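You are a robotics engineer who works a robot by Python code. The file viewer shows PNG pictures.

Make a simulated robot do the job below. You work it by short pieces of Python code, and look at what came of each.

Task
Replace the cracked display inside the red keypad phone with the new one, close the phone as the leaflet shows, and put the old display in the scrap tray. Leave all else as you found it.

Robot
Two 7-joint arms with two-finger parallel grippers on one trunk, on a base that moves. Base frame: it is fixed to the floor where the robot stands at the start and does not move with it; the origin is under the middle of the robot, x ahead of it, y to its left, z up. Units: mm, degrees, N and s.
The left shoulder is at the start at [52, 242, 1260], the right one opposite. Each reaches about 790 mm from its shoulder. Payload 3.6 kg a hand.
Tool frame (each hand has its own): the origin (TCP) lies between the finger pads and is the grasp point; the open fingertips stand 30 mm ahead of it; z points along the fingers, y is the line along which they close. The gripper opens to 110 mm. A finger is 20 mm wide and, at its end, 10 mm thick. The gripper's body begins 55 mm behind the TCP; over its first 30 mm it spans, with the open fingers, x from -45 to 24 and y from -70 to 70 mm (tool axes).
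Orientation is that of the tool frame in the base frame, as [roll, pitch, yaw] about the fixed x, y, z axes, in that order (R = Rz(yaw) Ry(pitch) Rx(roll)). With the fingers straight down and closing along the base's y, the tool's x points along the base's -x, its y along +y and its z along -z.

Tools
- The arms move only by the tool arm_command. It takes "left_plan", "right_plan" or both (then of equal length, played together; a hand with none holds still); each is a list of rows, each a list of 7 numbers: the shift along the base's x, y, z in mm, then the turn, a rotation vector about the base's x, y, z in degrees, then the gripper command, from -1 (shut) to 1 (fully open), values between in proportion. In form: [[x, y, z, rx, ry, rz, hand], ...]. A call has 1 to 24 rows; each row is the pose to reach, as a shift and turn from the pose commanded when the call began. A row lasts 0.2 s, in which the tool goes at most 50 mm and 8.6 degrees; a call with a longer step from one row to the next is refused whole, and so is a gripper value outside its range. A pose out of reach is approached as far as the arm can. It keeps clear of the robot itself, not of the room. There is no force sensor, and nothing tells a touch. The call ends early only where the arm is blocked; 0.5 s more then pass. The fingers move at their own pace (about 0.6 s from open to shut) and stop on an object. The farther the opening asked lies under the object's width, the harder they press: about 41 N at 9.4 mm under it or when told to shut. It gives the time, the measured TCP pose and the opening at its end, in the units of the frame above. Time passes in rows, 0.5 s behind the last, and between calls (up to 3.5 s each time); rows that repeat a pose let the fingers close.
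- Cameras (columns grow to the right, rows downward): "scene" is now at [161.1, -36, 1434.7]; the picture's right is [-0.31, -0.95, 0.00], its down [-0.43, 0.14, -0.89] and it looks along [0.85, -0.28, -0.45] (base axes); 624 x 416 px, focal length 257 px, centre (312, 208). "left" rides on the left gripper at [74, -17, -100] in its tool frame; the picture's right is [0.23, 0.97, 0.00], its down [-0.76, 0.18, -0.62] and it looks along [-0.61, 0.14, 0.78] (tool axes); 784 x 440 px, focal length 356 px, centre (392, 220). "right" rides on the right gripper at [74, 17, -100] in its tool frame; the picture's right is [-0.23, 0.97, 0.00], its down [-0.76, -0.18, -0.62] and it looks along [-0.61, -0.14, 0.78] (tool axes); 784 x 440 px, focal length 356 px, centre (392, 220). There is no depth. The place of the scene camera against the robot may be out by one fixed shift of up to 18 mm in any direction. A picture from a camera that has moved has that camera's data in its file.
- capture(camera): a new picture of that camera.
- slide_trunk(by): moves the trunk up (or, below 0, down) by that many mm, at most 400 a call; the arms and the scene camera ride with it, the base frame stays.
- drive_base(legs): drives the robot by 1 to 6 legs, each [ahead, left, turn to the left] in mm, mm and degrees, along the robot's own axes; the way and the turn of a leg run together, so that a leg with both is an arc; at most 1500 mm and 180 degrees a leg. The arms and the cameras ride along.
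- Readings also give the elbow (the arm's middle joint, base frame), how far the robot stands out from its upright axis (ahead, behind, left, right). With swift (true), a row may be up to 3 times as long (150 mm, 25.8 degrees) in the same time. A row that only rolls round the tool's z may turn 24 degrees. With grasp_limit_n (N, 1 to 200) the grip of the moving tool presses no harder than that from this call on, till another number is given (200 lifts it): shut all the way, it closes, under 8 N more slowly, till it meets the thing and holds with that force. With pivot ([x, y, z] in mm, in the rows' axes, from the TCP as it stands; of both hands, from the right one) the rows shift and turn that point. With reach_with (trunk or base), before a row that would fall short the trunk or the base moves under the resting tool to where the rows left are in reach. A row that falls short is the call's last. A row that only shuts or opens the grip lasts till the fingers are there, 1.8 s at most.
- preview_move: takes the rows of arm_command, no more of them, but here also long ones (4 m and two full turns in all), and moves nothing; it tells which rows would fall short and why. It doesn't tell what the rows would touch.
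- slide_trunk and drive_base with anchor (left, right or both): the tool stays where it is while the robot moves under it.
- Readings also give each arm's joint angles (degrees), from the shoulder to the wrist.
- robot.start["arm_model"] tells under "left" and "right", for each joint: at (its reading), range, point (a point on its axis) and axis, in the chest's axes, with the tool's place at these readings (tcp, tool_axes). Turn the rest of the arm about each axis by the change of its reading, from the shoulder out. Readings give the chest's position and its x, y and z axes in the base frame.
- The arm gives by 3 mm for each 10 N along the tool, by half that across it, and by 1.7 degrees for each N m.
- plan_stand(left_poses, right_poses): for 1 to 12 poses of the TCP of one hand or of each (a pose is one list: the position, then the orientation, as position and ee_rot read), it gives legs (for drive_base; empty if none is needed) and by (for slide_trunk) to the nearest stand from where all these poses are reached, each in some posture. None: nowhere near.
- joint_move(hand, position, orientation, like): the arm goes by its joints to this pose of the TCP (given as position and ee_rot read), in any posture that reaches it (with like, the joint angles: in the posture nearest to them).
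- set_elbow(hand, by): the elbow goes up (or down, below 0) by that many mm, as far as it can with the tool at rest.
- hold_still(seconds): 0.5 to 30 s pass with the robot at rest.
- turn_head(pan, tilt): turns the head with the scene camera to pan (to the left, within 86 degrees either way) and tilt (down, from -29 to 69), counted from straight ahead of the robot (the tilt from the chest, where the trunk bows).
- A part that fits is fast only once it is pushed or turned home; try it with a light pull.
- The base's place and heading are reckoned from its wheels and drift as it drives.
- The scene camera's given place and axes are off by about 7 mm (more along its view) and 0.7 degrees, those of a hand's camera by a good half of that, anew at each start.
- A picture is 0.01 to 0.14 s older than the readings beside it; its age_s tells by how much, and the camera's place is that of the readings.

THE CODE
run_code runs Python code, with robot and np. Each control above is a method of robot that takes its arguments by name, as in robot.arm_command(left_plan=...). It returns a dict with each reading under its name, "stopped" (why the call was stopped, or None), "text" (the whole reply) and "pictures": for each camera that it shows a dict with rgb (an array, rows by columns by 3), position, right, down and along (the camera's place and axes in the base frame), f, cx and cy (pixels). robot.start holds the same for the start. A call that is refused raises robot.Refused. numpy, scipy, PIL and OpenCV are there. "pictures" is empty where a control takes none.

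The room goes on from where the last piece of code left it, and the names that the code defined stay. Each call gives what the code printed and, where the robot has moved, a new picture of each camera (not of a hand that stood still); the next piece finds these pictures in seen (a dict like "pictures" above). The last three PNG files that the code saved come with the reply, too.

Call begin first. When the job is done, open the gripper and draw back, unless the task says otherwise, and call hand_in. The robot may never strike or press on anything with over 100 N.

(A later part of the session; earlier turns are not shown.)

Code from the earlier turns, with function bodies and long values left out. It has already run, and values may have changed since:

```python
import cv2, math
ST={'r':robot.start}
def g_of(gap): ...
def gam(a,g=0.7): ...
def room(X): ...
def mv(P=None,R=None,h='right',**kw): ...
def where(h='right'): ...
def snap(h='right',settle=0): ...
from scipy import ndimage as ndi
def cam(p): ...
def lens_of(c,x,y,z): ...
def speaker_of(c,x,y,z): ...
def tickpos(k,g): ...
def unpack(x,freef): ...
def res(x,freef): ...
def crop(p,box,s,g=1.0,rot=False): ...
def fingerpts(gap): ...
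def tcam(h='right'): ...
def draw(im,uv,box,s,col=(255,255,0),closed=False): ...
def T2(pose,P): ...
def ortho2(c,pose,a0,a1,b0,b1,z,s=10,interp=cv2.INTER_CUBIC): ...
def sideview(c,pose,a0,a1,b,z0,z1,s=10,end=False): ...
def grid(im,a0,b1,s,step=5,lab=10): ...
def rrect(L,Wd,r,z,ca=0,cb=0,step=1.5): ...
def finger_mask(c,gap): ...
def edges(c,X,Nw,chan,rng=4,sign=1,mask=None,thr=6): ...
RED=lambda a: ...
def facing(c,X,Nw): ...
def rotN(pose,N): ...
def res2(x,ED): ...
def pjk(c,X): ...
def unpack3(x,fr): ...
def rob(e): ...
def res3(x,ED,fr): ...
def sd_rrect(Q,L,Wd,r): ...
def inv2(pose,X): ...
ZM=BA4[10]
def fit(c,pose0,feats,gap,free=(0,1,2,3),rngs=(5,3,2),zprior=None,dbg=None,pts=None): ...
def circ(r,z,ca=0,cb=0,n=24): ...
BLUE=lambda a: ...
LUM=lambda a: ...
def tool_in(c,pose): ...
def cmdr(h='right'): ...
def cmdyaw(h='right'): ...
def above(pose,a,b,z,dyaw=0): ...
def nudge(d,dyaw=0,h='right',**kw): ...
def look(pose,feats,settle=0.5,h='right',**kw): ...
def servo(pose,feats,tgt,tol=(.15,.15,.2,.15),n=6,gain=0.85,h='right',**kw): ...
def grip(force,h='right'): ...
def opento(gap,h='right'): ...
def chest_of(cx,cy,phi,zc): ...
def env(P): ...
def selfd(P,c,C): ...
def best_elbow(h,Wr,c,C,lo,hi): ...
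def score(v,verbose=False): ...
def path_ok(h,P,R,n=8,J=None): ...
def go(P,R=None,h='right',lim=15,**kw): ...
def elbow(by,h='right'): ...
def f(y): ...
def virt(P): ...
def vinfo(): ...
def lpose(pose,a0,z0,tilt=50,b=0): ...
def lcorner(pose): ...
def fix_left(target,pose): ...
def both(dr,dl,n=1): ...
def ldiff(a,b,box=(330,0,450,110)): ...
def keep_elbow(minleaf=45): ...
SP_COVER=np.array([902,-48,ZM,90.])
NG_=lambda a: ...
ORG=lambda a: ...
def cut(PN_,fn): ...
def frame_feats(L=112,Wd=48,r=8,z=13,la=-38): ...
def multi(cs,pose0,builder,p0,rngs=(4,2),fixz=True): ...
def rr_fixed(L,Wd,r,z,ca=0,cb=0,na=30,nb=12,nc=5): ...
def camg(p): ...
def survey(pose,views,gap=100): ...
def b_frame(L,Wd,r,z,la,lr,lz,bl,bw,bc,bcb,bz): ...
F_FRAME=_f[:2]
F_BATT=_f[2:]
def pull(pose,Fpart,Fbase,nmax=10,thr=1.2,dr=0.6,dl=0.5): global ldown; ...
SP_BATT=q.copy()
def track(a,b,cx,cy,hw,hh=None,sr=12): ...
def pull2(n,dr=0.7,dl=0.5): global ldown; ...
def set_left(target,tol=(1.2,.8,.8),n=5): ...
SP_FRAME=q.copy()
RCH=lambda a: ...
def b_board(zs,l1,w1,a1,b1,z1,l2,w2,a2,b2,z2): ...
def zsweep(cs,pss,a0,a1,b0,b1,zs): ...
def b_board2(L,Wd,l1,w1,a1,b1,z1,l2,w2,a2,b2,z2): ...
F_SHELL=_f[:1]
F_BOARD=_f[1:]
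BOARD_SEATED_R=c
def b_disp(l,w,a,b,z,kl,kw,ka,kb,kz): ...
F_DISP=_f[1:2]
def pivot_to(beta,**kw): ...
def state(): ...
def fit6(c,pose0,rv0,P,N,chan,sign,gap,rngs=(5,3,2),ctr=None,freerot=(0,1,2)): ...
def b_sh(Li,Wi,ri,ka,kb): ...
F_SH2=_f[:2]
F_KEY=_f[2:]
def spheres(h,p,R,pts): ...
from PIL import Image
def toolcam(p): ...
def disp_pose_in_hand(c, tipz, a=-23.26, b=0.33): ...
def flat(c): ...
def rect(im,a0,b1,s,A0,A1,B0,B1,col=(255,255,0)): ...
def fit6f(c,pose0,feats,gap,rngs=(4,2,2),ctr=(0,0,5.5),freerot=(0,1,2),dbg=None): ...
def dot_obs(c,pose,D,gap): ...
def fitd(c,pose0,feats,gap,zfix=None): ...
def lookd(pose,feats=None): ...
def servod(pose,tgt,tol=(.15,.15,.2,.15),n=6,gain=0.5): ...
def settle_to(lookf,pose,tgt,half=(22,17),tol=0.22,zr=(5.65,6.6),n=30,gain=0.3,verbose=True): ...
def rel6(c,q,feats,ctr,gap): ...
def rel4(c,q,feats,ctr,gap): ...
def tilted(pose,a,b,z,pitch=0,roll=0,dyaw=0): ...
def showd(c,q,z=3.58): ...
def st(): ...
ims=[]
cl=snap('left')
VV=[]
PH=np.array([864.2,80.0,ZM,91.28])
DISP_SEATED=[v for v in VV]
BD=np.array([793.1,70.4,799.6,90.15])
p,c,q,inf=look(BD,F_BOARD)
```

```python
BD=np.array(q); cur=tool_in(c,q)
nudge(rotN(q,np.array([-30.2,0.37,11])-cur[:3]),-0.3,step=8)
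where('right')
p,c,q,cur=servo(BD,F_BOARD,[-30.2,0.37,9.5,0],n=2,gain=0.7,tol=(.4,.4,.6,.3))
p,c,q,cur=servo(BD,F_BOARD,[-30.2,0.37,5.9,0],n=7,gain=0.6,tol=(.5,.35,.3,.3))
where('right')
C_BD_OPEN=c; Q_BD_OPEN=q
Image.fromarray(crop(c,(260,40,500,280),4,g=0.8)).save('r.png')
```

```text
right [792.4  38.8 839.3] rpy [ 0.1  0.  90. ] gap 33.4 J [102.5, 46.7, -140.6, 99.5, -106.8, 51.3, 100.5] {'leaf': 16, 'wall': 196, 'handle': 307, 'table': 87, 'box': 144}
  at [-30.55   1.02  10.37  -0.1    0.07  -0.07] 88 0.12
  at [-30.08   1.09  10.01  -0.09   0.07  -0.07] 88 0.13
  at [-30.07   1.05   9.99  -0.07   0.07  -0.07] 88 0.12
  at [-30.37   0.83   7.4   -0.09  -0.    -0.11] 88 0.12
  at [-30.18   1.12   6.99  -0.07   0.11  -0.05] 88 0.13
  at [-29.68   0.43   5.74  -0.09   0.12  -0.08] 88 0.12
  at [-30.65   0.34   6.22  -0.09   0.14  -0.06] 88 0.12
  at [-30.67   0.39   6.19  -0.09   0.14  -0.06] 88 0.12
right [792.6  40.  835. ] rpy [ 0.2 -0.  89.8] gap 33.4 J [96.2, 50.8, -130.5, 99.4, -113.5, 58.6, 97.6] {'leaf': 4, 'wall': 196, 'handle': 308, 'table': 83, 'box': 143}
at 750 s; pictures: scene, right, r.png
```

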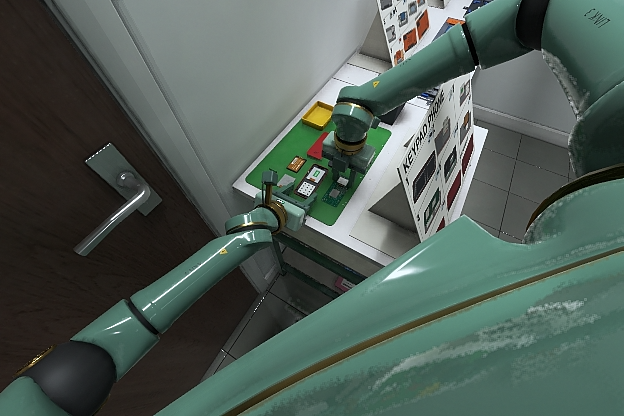

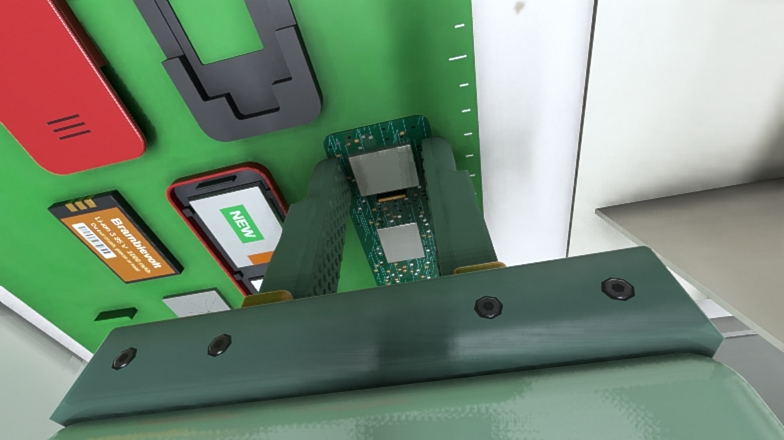

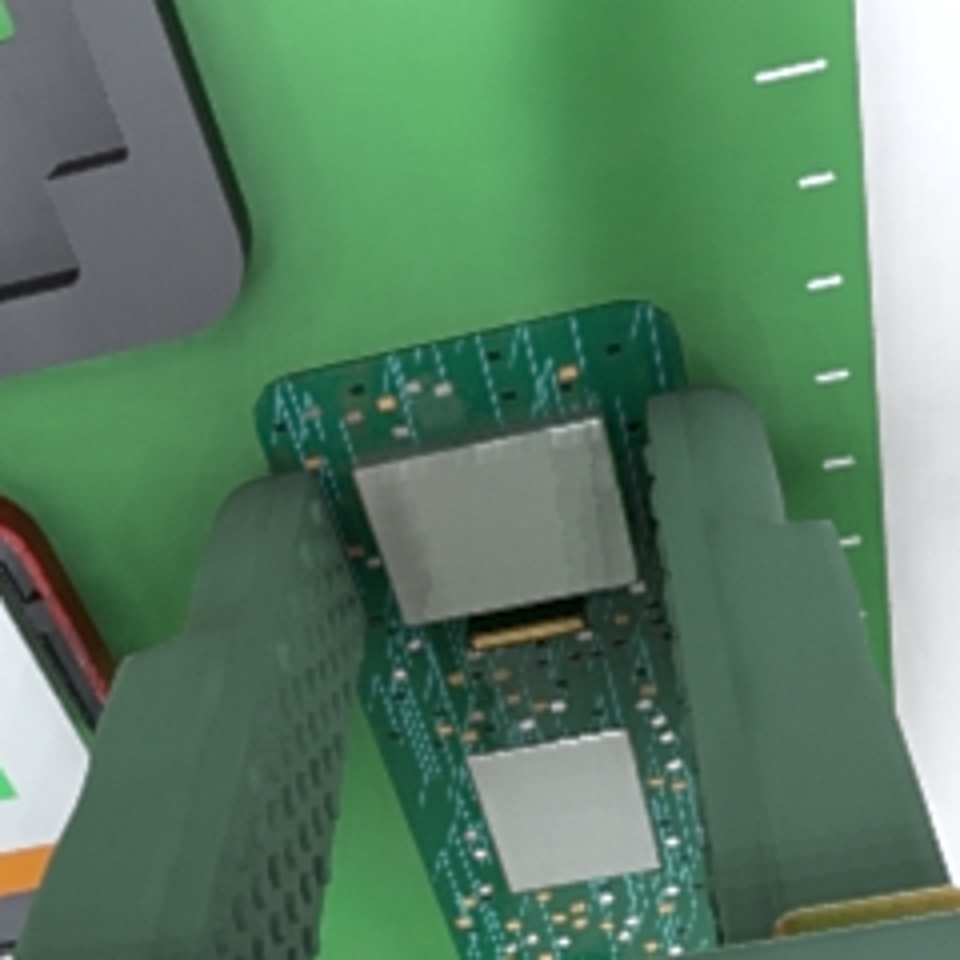

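```python
elbow(50); where('right')
p,c,q,cur=servo(BD,F_BOARD,[-30.2,0.37,5.9,0],n=4,gain=0.6,tol=(.7,.45,.4,.35))
C_BD_OPEN=c; Q_BD_OPEN=q
grip(15)
p,c,q,inf=look(BD,F_BOARD); print(q,inf,tool_in(c,q)); C_BD_GRIP=c
where('right')
```

```text
right [792.7  39.  835. ] rpy [-0.1 -0.2 90.3] gap 33.4 J [104.0, 45.8, -143.0, 99.8, -105.6, 49.1, 101.2] {'leaf': 15, 'wall': 198, 'handle': 311, 'table': 84, 'box': 141}
elbow [ 602.1  -11.8 1240.9]
right [792.7  39.  835. ] rpy [-0.1 -0.2 90.3] gap 33.4 J [104.0, 45.8, -143.0, 99.8, -105.6, 49.1, 101.2] {'leaf': 15, 'wall': 198, 'handle': 311, 'table': 84, 'box': 141}
  at [-30.96   0.58   5.49   0.3   -0.1   -0.15] 88 0.12
  at [-29.88  -0.21   5.9    0.32  -0.11  -0.18] 86 0.11
  at [-30.24   0.57   6.12  -0.2   -0.2   -0.1 ] 88 0.12
gap 25.1
[794.18  70.32 798.98  89.85] {'n': 46, 'rms': 0.12, 'sd': array([0.17, 0.21, 0.32, 0.44])} [-29.99   0.24   6.11  -0.13  -0.06  -0.21]
right [794.1  39.5 833.7] rpy [-0.1 -0.2 89.7] gap 25.1 J [102.7, 46.6, -140.9, 99.5, -106.7, 50.8, 100.9] {'leaf': 15, 'wall': 196, 'handle': 310, 'table': 83, 'box': 141}
at 756 s; pictures: scene, right
```

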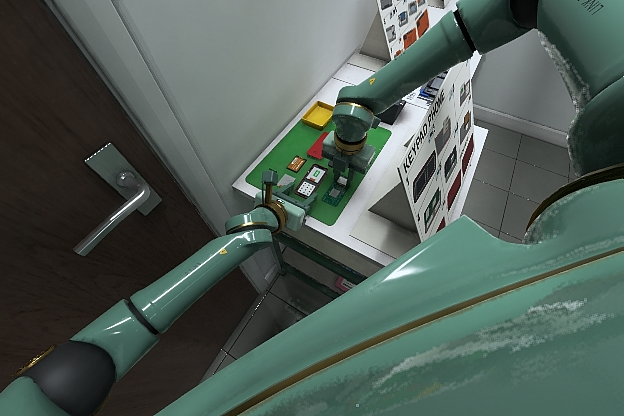

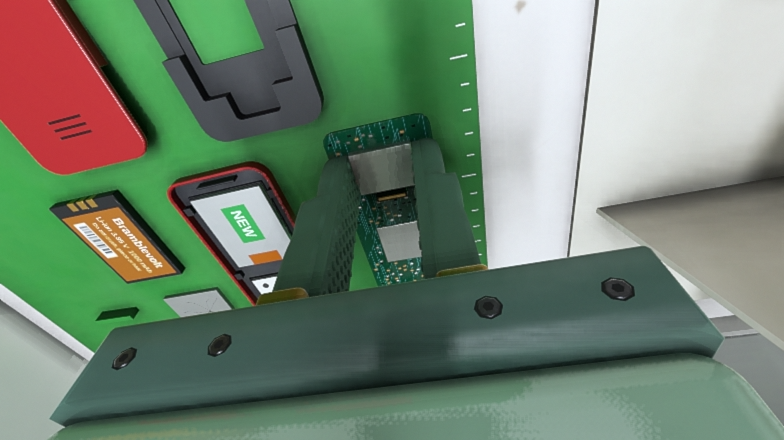

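```python
nudge([0,0,4],step=2)
c1=snap('right',0.5); print(track(C_BD_GRIP,c1,378,135,25,10),track(C_BD_GRIP,c1,400,250,14,22))
nudge([3,0,36],step=8)
c1=snap('right',0.5); print(track(C_BD_GRIP,c1,378,135,25,10),track(C_BD_GRIP,c1,400,250,14,22))
go(*above(PH,-34,0.3,42),step=10,lim=10)
where('right')
c1=snap('right',0.5); print(track(C_BD_GRIP,c1,378,135,25,10),track(C_BD_GRIP,c1,400,250,14,22))
cl=snap('left')
```

```text
[-0.   -0.01] [0.   0.01]
[ 0.   -0.01] [-0.    0.02]
right [863.8  46.9 875.8] rpy [ 0.   0.1 91.3] gap 25.1 J [97.5, 42.7, -123.4, 91.0, -108.2, 67.4, 90.1] {'leaf': 59, 'wall': 125, 'handle': 269, 'table': 126, 'box': 167}
[ 0.02 -0.02] [-0.01 -0.02]
at 762 s; pictures: scene, right
```

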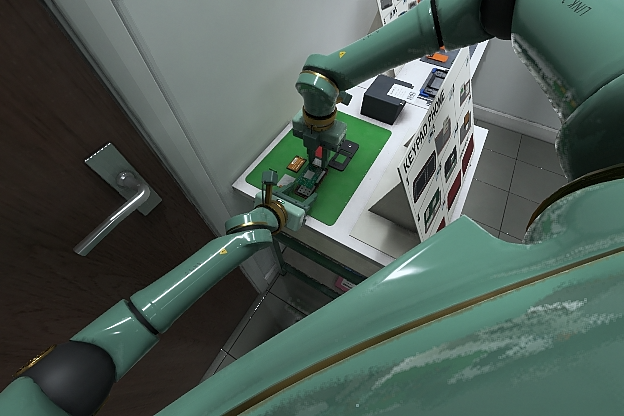

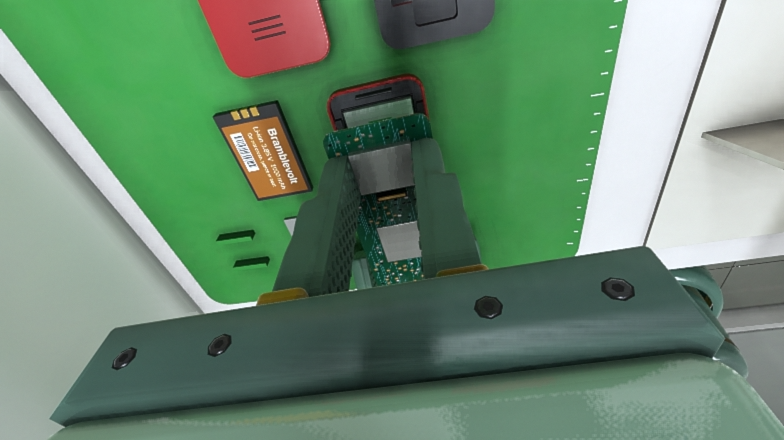

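```python
print([(len(f[0]),f[0].min(0).round(2),f[0].max(0).round(2),f[3],f[4]) for f in F_BOARD])
print(type(BOARD_SEATED_R), BOARD_SEATED_R.keys() if hasattr(BOARD_SEATED_R,'keys') else len(BOARD_SEATED_R))
cs=cam(BOARD_SEATED_R) if 'tcp' in BOARD_SEATED_R else BOARD_SEATED_R
best=None
for x0 in (858,861,864):
  for y0 in (78,81,84):
    q_,inf=fit(cs,[x0,y0,ZM,90.3],F_SHELL,cs.get('gap',BOARD_SEATED_R.get('gap',80)),rngs=(8,5,3,2))
    if best is None or inf['n']>best[1]['n']: best=(q_,inf)
print(best)
im1=gam(ortho2(cs,best[0],-60,60,-27,27,4.9,s=12),0.55).copy(); rect(im1,-60,27,12,-50,50,-22,22)
im2=gam(ortho2(C_BD_OPEN,Q_BD_OPEN,-60,60,-27,27,4.9,s=12),0.55).copy(); rect(im2,-60,27,12,-50,50,-22,22)
im3=gam(ortho2(*DISP_SEATED[0],-60,60,-27,27,4.9,s=12),0.55).copy(); rect(im3,-60,27,12,-50,50,-22,22)
Image.fromarray(np.vstack([im1,im2,im3])).save('o.png')
```

```text
[(44, array([-40.24, -12.68,   7.87]), array([-20.17,  13.43,   7.87]), 1, 'all'), (44, array([  1.94, -11.73,   5.43]), array([26.03,  8.27,  5.43]), 1, 'all')]
<class 'dict'> dict_keys(['C', 'R', 'f', 'rgb', 't', 'Rt', 'hand', 'gap'])
(array([861.9 ,  84.48, 801.87,  90.22]), {'n': 18, 'rms': 0.12, 'sd': array([0.15, 0.44, 0.5 , 0.14])})
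at 762 s; pictures: o.png
```

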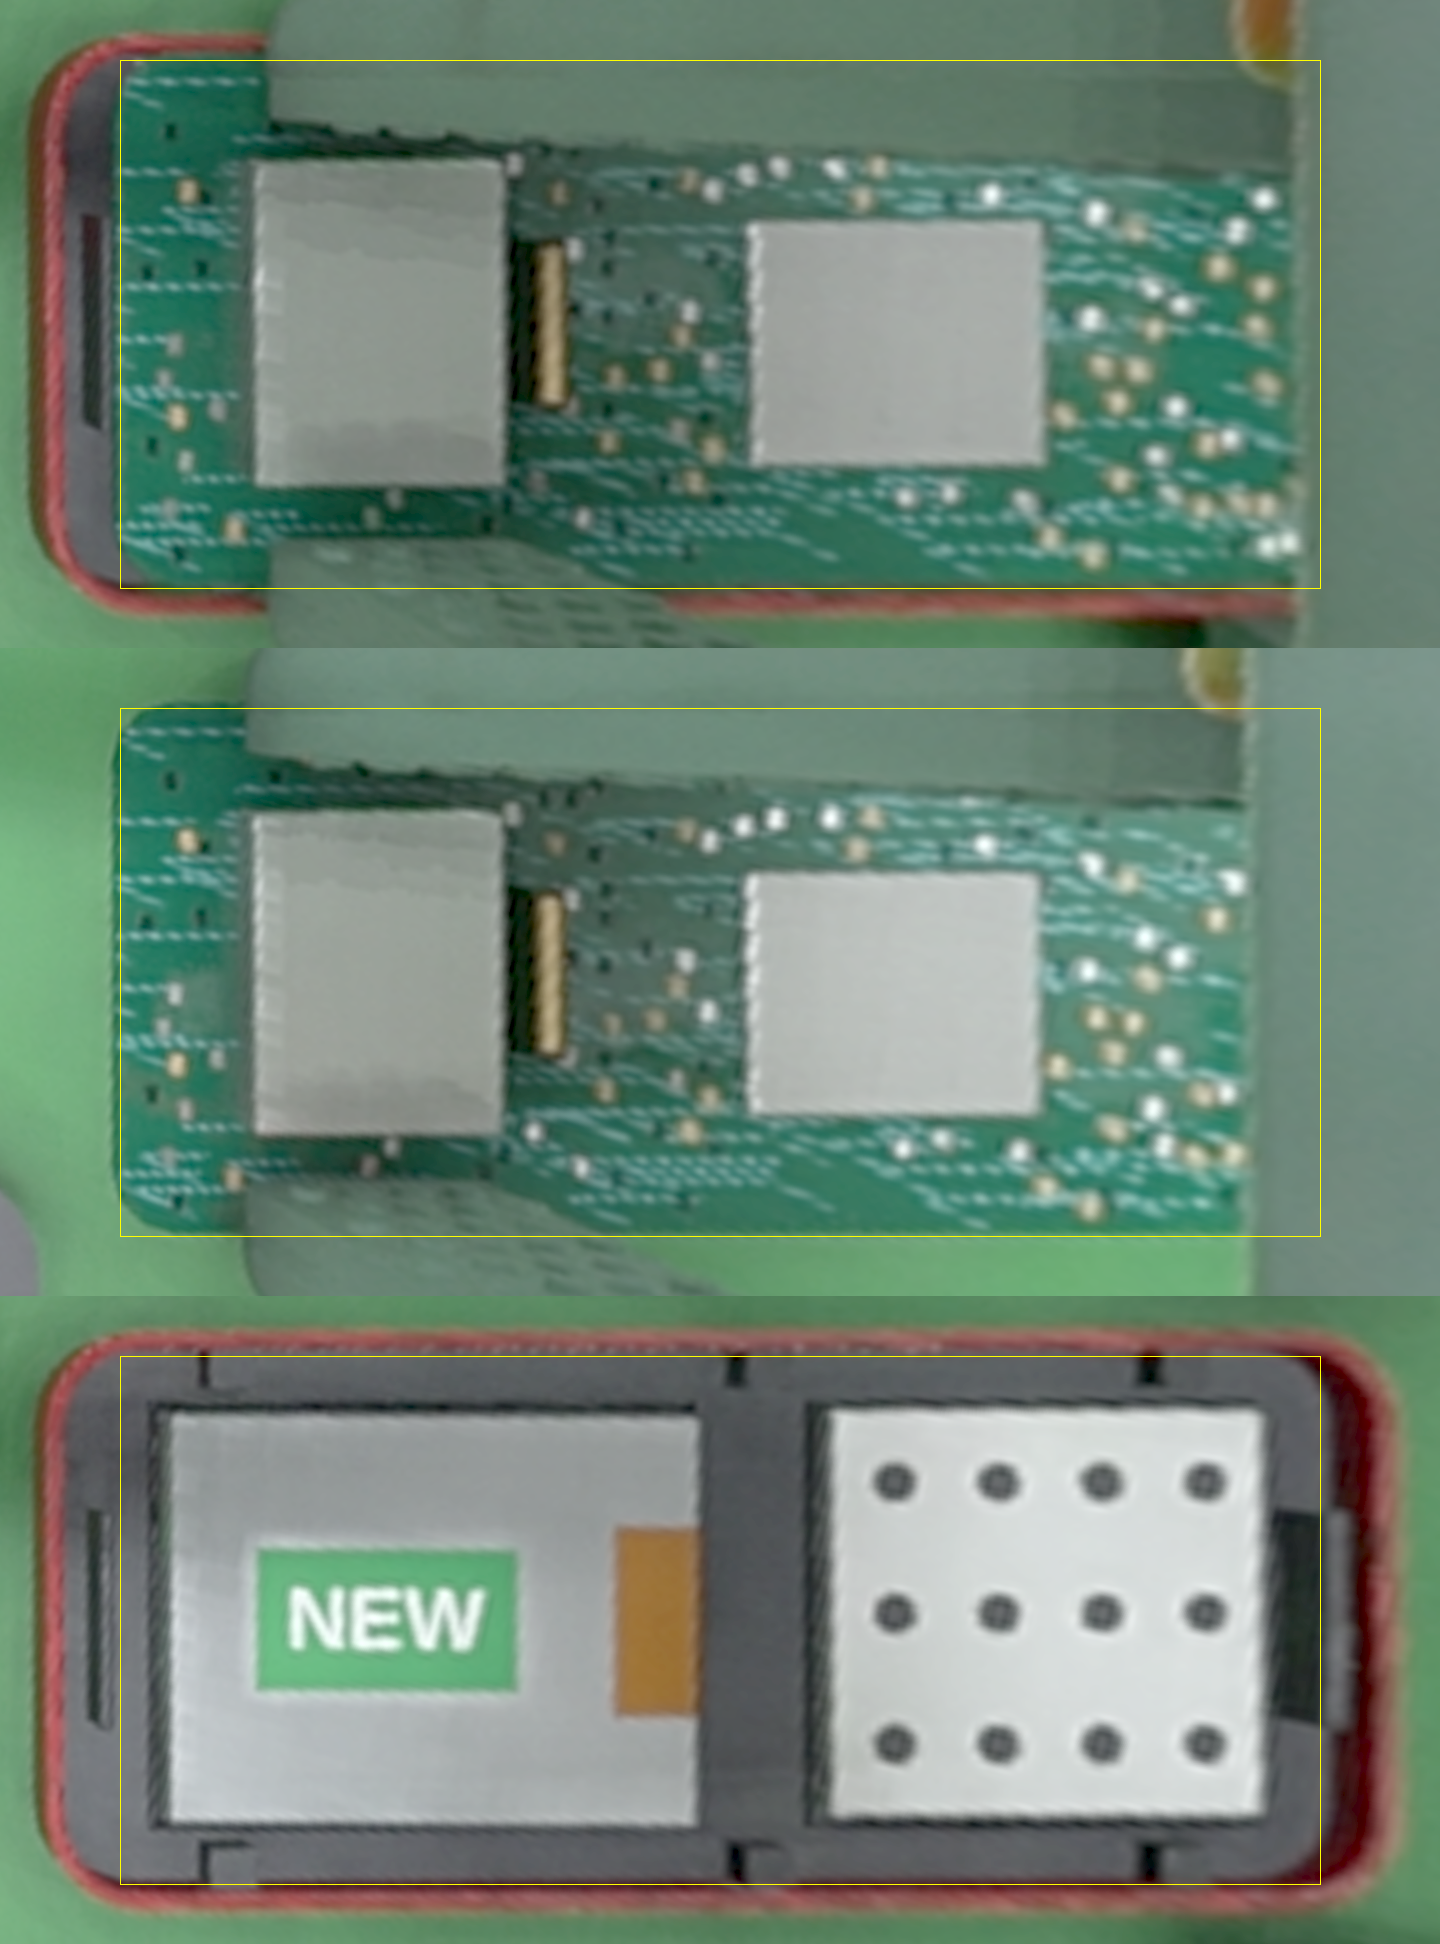

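```python
def moved(feats,src,dst):
    out=[]
    for P_,N_,chan,sign,mode in feats:
        X=T2(src,P_); Nw=rotN(src,N_)
        out.append((np.array([inv2(dst,x) for x in X]),rotN([0,0,0,-dst[3]],Nw),chan,sign,mode))
    return out
c0,q0=DISP_SEATED[0]
qb,inf=fit(c0,SP_BATT,F_BATT,70); print('batt',qb,inf)
qf,inf=fit(c0,SP_FRAME,F_FRAME,70); print('frame',qf,inf)
print(SP_COVER)
F_ENV=F_SH2+moved(F_BATT,qb,q0)
keep_elbow()
go(*above(PH,-29.8,0,20),step=6,lim=10)
p,c,q,inf=look(PH,F_ENV); cur=tool_in(c,q); print(cur,q,inf)
nudge(rotN(q,np.array([-29.8,0,13])-cur[:3]),step=3)
p,c,q,inf=look(PH,F_ENV); cur=tool_in(c,q); print(cur,q,inf)
q2,inf=fit(c,q,F_SH2,25.1); print(tool_in(c,q2),inf)
cl=snap('left')
Image.fromarray(crop(cl,(300,0,480,220),5,g=0.7)).save('l.png')
Image.fromarray(crop(c,(280,60,480,300),5,g=0.7)).save('r.png')
```

```text
batt [929.27  36.41 796.14  89.93] {'n': 34, 'rms': 0.01, 'sd': array([0.31, 0.17, 0.54, 0.25])}
frame [831.68 -44.87 796.48  89.94] {'n': 19, 'rms': 0.03, 'sd': array([0.22, 0.62, 3.45, 0.29])}
[902.   -48.   803.46  90.  ]
[-27.87   1.09  20.25   0.09  -0.14   0.17] [864.36  80.63 802.92  91.25] {'n': 75, 'rms': 0.01, 'sd': array([0.09, 0.08, 0.16, 0.07])}
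[-29.28  -0.14  13.57   0.1   -0.09   0.19] [863.52  79.88 803.42  91.22] {'n': 70, 'rms': 0.01, 'sd': array([0.09, 0.08, 0.15, 0.07])}
[-29.29  -0.18  13.6   -0.12  -0.09   0.19] {'n': 28, 'rms': 0.1, 'sd': array([0.23, 0.18, 0.51, 0.3 ])}
at 765 s; pictures: scene, right, l.png, r.png
```

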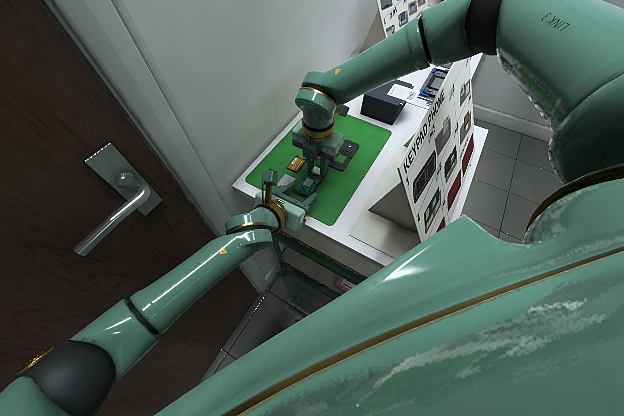

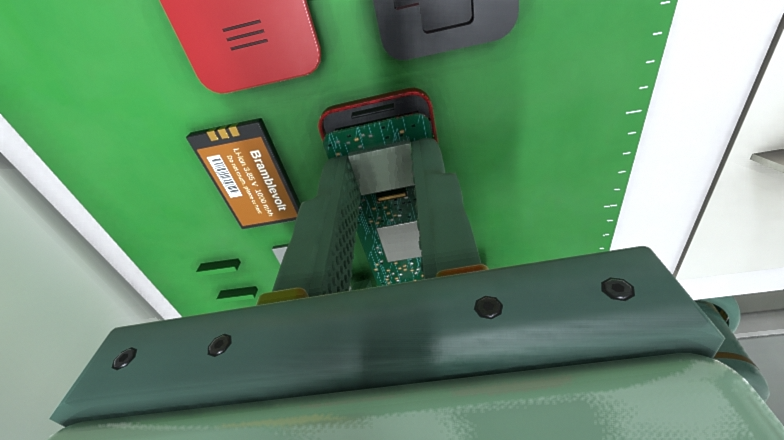

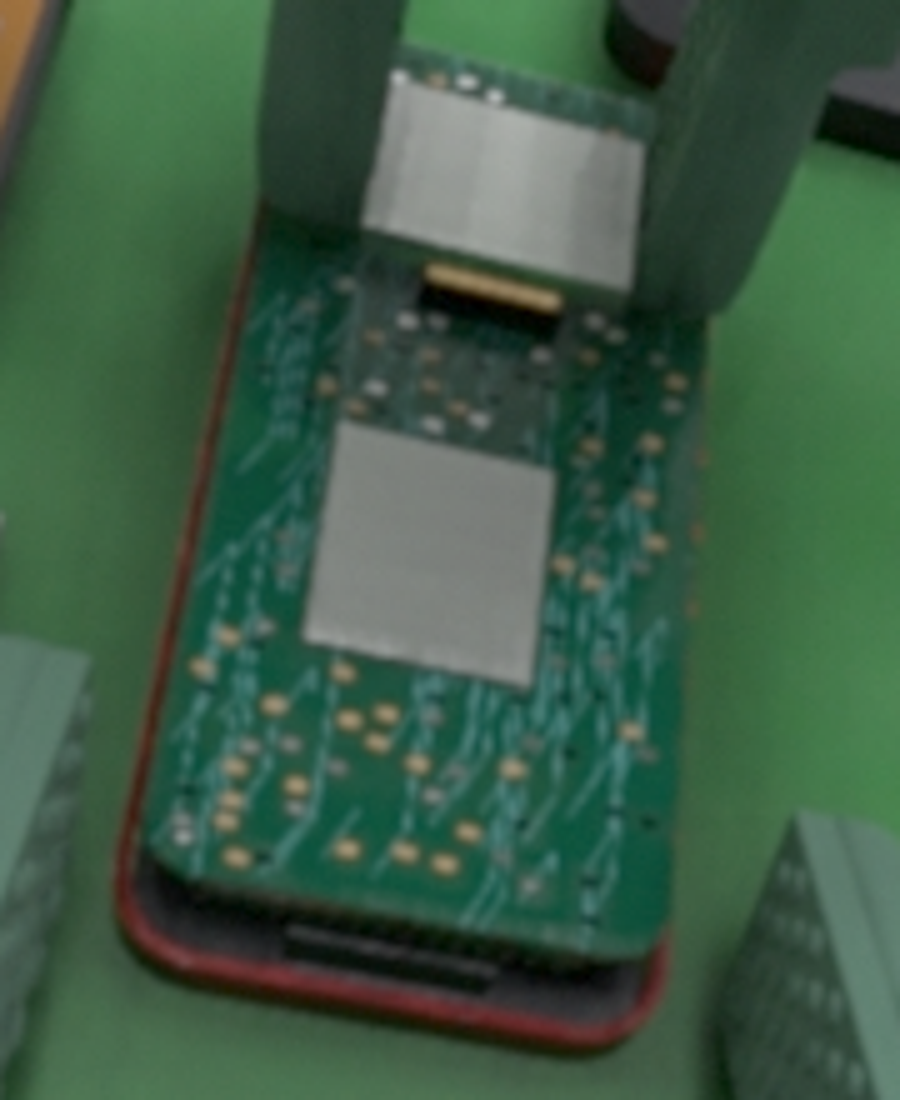

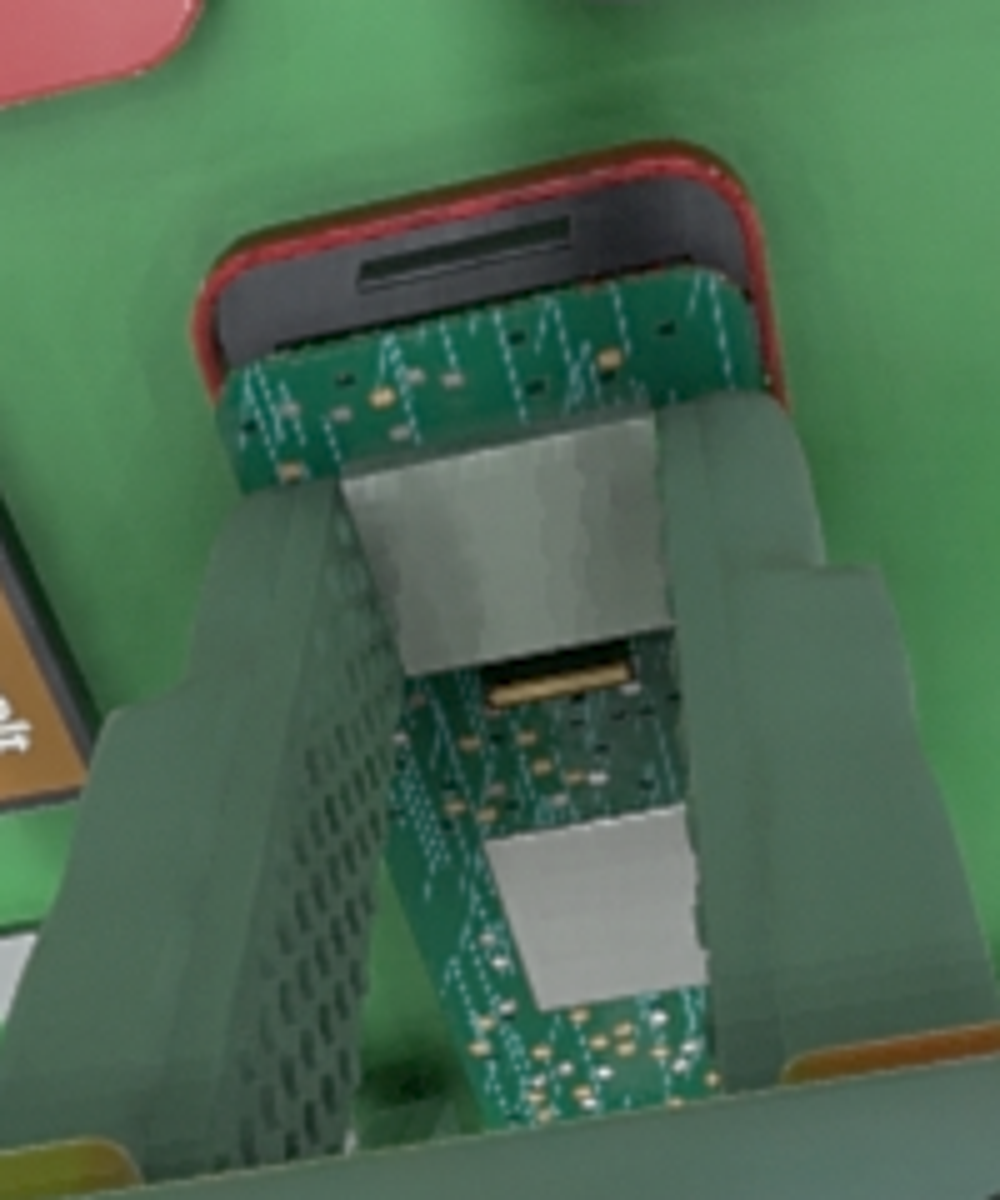

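```python
def shift_between(A,B_,box,sr=15):
    x0,y0,x1,y1=box; a=A.astype('f4').mean(2); b=B_.astype('f4').mean(2)
    a=a-ndi.gaussian_filter(a,12); b=b-ndi.gaussian_filter(b,12)
    m=cv2.matchTemplate(b[y0-sr:y1+sr,x0-sr:x1+sr],a[y0:y1,x0:x1],cv2.TM_CCOEFF_NORMED); iy,ix=np.unravel_index(m.argmax(),m.shape)
    def sub(u,v,w): return 0.5*(u-w)/(u-2*v+w)
    return np.array([ix-sr+sub(*m[iy,ix-1:ix+2]),iy-sr+sub(*m[iy-1:iy+2,ix])]),m.max()
A=ortho2(flat(C_BD_OPEN),[0,0,0,0],-25,80,-27,27,-1.2,s=10); B_=ortho2(flat(c),[0,0,0,0],-25,80,-27,27,-1.2,s=10)
for nm,(a0,a1,b0,b1) in dict(near=(-19,-12,-18,18),mid=(14,28,-10,6),far=(58,72,-19,3)).items():
    s_,m_=shift_between(A,B_,(int((a0+25)*10),int((27-b1)*10),int((a1+25)*10),int((27-b0)*10))); print(nm,(a0+a1)/2,s_[0]/10,-s_[1]/10,round(m_,2))
print(tool_in(C_BD_OPEN,Q_BD_OPEN))
```

```text
near -15.5 -0.18292456567287446 0.32402138859033586 0.81
mid 21.0 -0.2694844275712967 0.23873060941696167 0.91
far 65.0 -0.4284620463848114 0.20733319595456123 0.87
[-30.24   0.57   6.12  -0.2   -0.2   -0.1 ]
at 765 s; pictures: none, as the robot has not moved
```

```python
def settle2(lookf,pose,tgt,ends=(-20,80),hw=22,tol=0.22,zr=(5.65,6.6),n=30,gain=0.35,verbose=True):
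    tgt=np.array(tgt,float)
    for i in range(n):
        p,c,q,inf=lookf(pose); cur=tool_in(c,q); e=tgt-cur[:4]; ey=np.radians(e[3])
        err=max(abs(e[0])+10*abs(ey),abs(e[1]+ends[0]*ey),abs(e[1]+ends[1]*ey))
        if verbose: print('  ',cur,round(err,2),q[[0,1,3]])
        if err<tol and zr[0]<=cur[2]<=zr[1]: print('OK after',i); break
        if i==n-1: print('not reached'); break
        if inf['n']<20 or abs(e[:3]).max()>6: print('suspicious'); break
        d=e*gain
        if abs(e[2])>1.5: d[2]=e[2]*0.7
        if abs(e[3])<0.12: d[3]=0
        if i%8==7: keep_elbow(30)
        nudge(rotN(q,d[:3]),d[3])
    return p,c,q,cur
lk=lambda pose: look(pose,F_ENV)
p,c,q,cur=settle2(lk,PH,[-30.05,-0.05,8.8,-0.12],tol=0.27,zr=(8.0,9.4),n=24)
cl=snap('left')
Image.fromarray(crop(cl,(300,0,480,220),5,g=0.7)).save('l.png')
Image.fromarray(crop(c,(280,60,480,300),5,g=0.7)).save('r.png')
```

```text
[-29.26  -0.14  13.57   0.09  -0.08   0.19] 0.83 [863.51  79.91  91.23]
   [-29.54  -0.42   9.84   0.14  -0.16   0.16] 0.55 [864.8   80.27  91.19]
   [-30.42   0.22   9.36   0.13  -0.08   0.17] 0.62 [864.66  79.96  91.24]
   [-30.34   0.16   9.38   0.14  -0.09   0.17] 0.57 [864.67  80.    91.23]
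   [-29.7    0.3    8.72  -0.35  -0.11   0.  ] 0.43 [864.17  80.19  91.24]
   [-29.72   0.3    8.71  -0.36  -0.11   0.  ] 0.43 [864.11  80.2   91.24]
   [-30.07  -0.03   9.13  -0.36  -0.11   0.  ] 0.31 [864.15  80.21  91.24]
   [-30.38  -0.32   8.56   0.13  -0.11   0.16] 0.37 [864.1   79.74  91.18]
   [-30.44  -0.27   8.6    0.13  -0.11   0.16] 0.43 [864.06  79.78  91.18]
   [-29.88  -0.1    9.04   0.12  -0.1    0.16] 0.29 [863.97  79.81  91.13]
   [-30.05   0.45   8.87  -0.33   0.02   0.15] 0.57 [864.14  79.78  91.23]
   [-30.23   0.23   9.19  -0.34   0.02   0.15] 0.36 [864.09  79.89  91.23]
   [-30.26   0.28   9.19  -0.33   0.02   0.14] 0.4 [864.13  79.92  91.23]
   [-29.64   0.43   9.52   0.14   0.03   0.1 ] 0.84 [864.89  78.44  91.1 ]
   [-30.     0.13   8.94   0.13   0.01   0.11] 0.54 [864.39  80.44  91.13]
   [-29.77   0.01   8.87  -0.33   0.07   0.11] 0.31 [863.98  80.51  91.17]
   [-30.06  -0.34   9.26  -0.31   0.07   0.11] 0.56 [864.    80.46  91.14]
   [-30.38  -0.64   8.79  -0.31   0.09   0.09] 0.85 [864.25  80.38  91.11]
   [-29.69  -0.51   7.95   0.16  -0.02  -0.02] 0.56 [864.45  79.75  91.22]
   [-29.74  -0.52   7.99   0.16  -0.02  -0.02] 0.56 [864.41  79.74  91.22]
   [-30.04   0.27   8.83   0.15  -0.02  -0.  ] 0.69 [864.82  80.35  91.18]
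   [-29.87   0.24   8.93  -0.36  -0.01  -0.01] 0.38 [864.31  80.44  91.24]
   [-29.86   0.25   8.9   -0.35  -0.01  -0.01] 0.39 [864.32  80.43  91.23]
   [-30.14  -0.1    8.34  -0.33   0.03  -0.12] 0.35 [864.83  79.76  91.2 ]
not reached
at 787 s; pictures: scene, right, l.png, r.png
```

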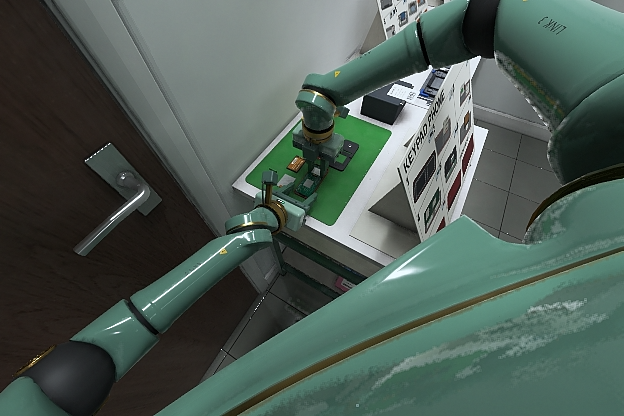

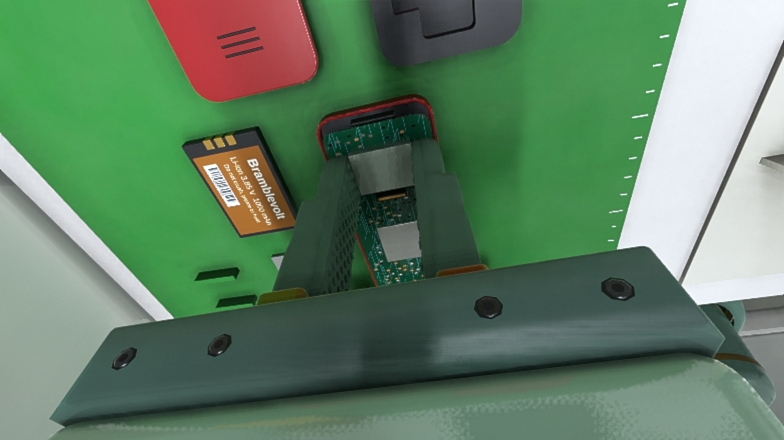

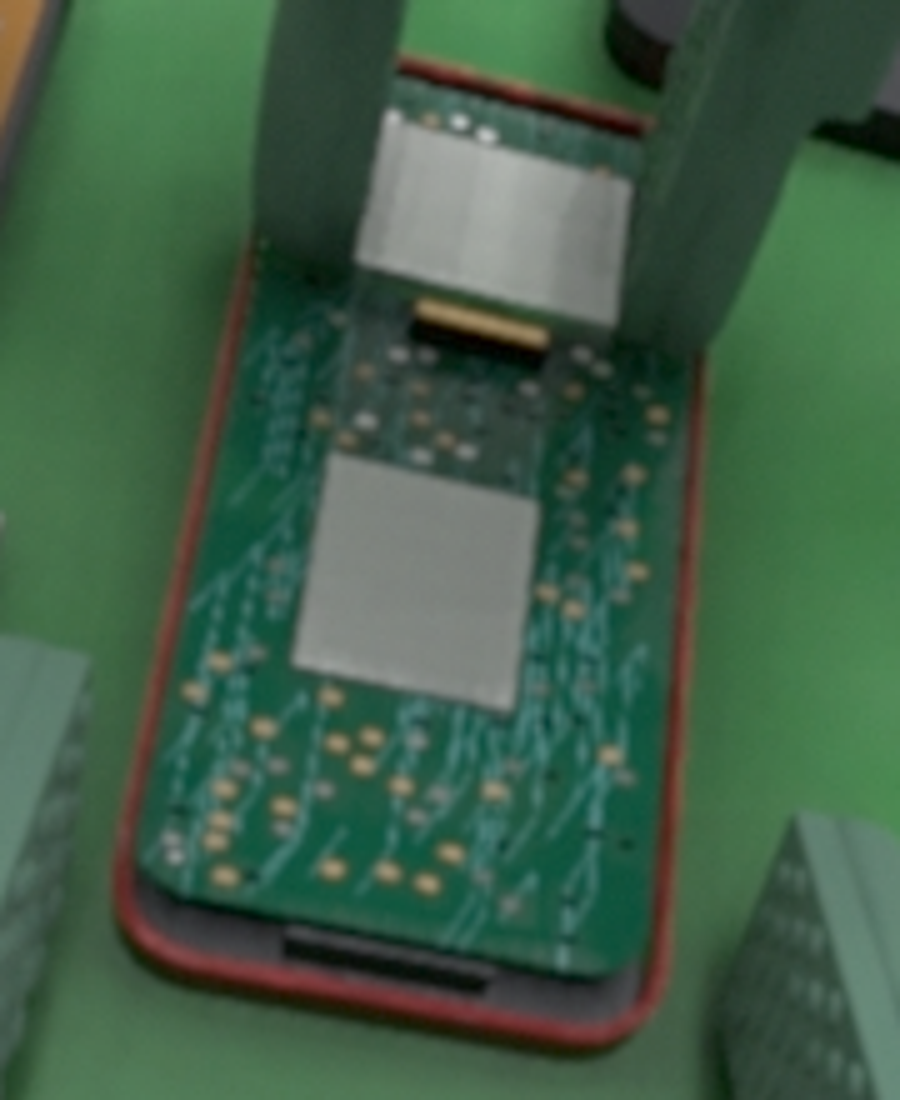

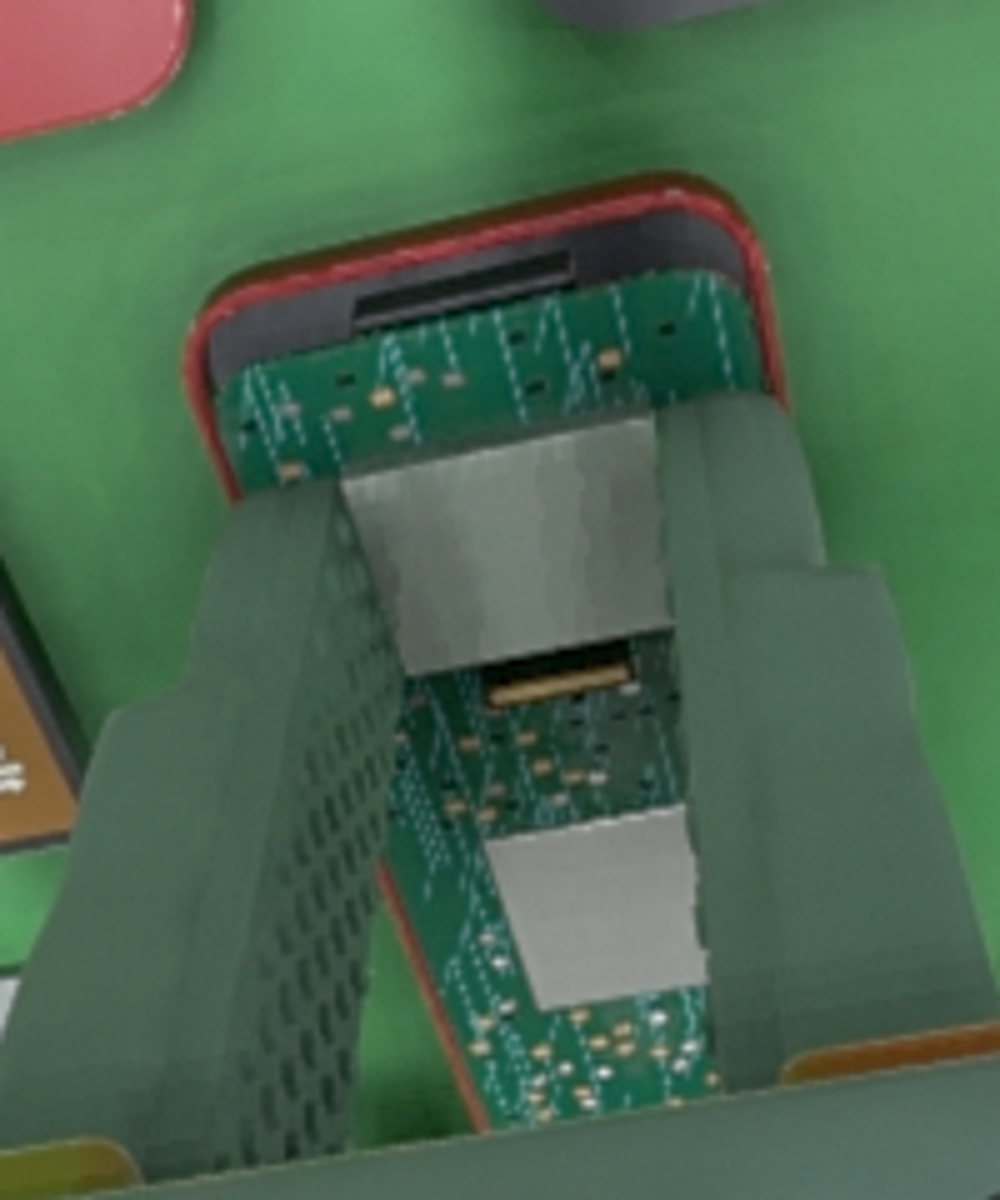

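```python
def stE(feats=None):
    p,c,q,inf=look(PH,F_ENV if feats is None else feats); cur=tool_in(c,q); lag=cmdr('right')-room(ST['r']['right_position'])
    return p,c,q,cur,lag
zc=8.34
for k in range(4):
    e=np.array([-30.05,0.1])-cur[:2]
    nudge(rotN(PH,np.r_[e*0.4,-0.7])); zc-=0.7
    p,c,q,cur,lag=stE(); print(cur,round(zc,2),lag,track(C_BD_GRIP,p,400,250,14,22))
    if cur[2]-zc>0.9: break
cl=snap('left')
Image.fromarray(crop(cl,(300,0,480,220),5,g=0.7)).save('l.png')
Image.fromarray(crop(c,(280,60,480,300),5,g=0.7)).save('r.png')
```

```text
[-30.19  -0.06   8.38  -0.34   0.03  -0.12] 7.64 [ 0.83 -1.88  0.13] [-0.06 -0.  ]
[-30.04  -0.17   7.26  -0.3    0.04  -0.09] 6.94 [ 1.67 -2.33 -0.17] [-0.06 -0.01]
[-29.77   0.52   6.37  -0.26  -0.    -0.08] 6.24 [ 1.16 -2.93  0.33] [-0.06 -0.01]
[-30.1    0.15   5.96  -0.24  -0.03  -0.15] 5.54 [ 1.02 -2.54 -0.07] [-0.05  0.08]
at 790 s; pictures: scene, l.png, r.png
```

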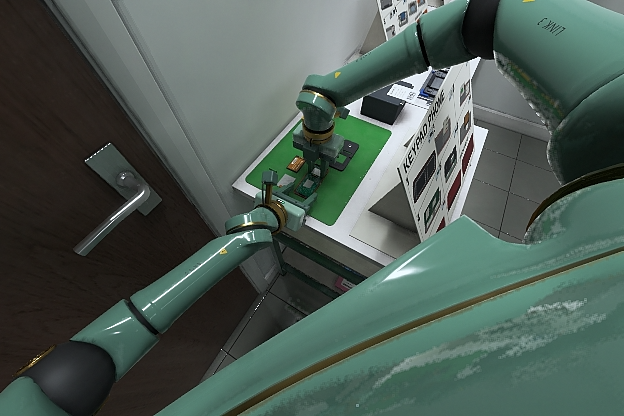

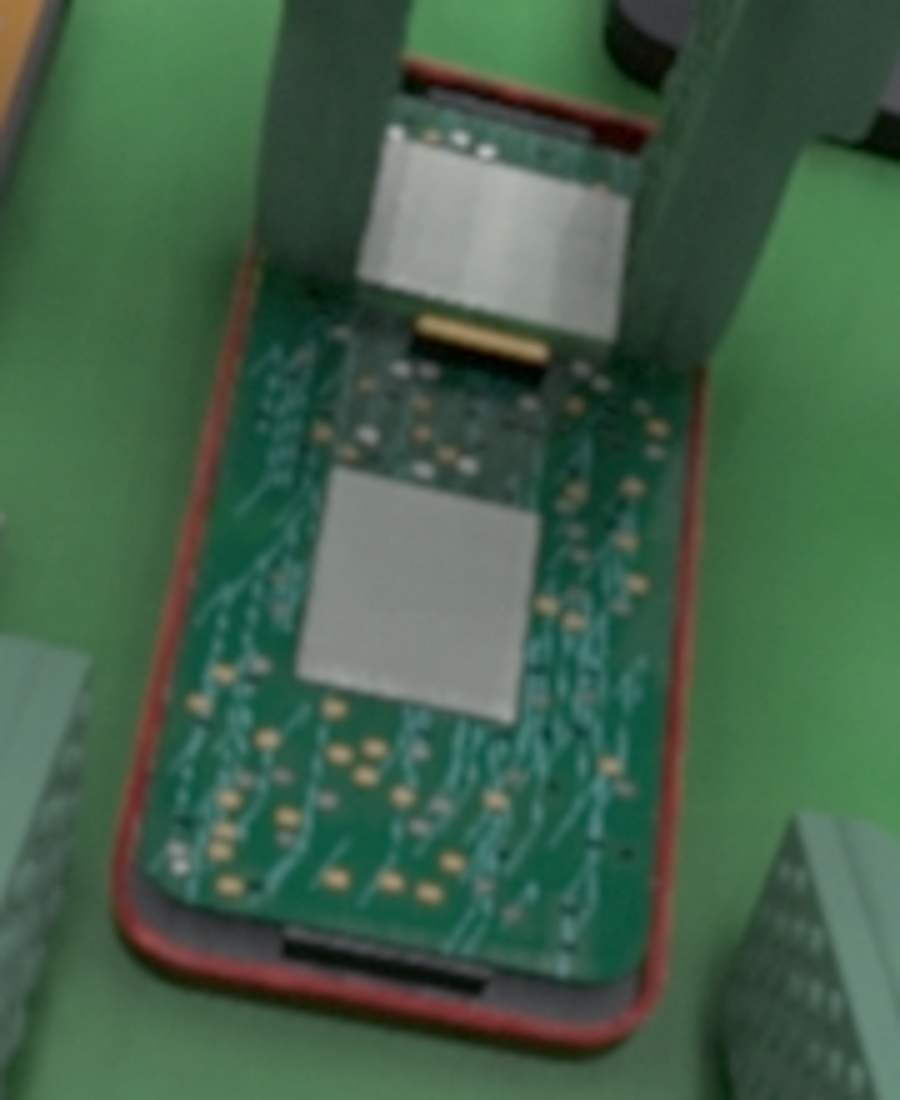

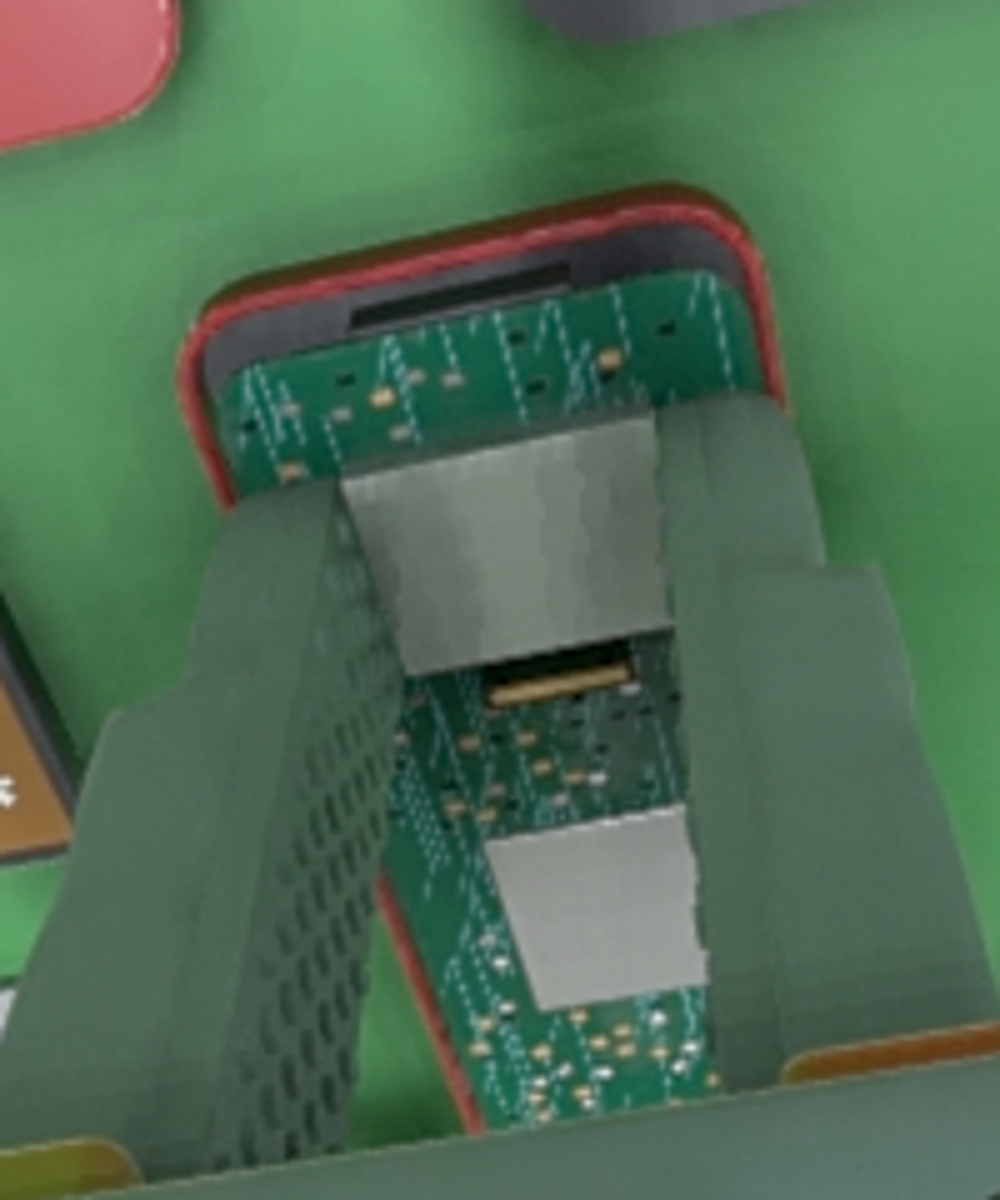

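```python
nudge([0,0,0.7])
p,c,q,cur,lag=stE(); print(cur,lag)
r=nudge([0,0,0.4],g=g_of(29.5),hold=4); print(r['right_finger_gap'])
p,c,q,cur,lag=stE(); print(cur,lag)
q2,inf=fit(c,q,F_SH2,p['gap']); print(tool_in(c,q2))
nudge([0,0,4],step=1.5)
p,c,q,cur,lag=stE(); print(cur,lag)
q2,inf=fit(c,q,F_SH2,p['gap']); print(tool_in(c,q2))
cl=snap('left')
Image.fromarray(crop(cl,(300,0,480,220),5,g=0.7)).save('l.png')
```

```text
[-30.34  -0.16   6.47  -0.33   0.04  -0.05] [ 1.32 -2.24  0.43]
29.2
[-30.03  -0.23   6.71   0.14   0.03   0.02] [ 1.12 -2.44  0.53]
[-30.16  -0.22   7.19   0.46   0.03   0.02]
[-30.58   0.25  10.46   0.15   0.04  -0.01] [ 2.32 -1.64 -0.07]
[-30.72   0.28  10.93   0.45   0.04  -0.01]
at 794 s; pictures: scene, right, l.png
```

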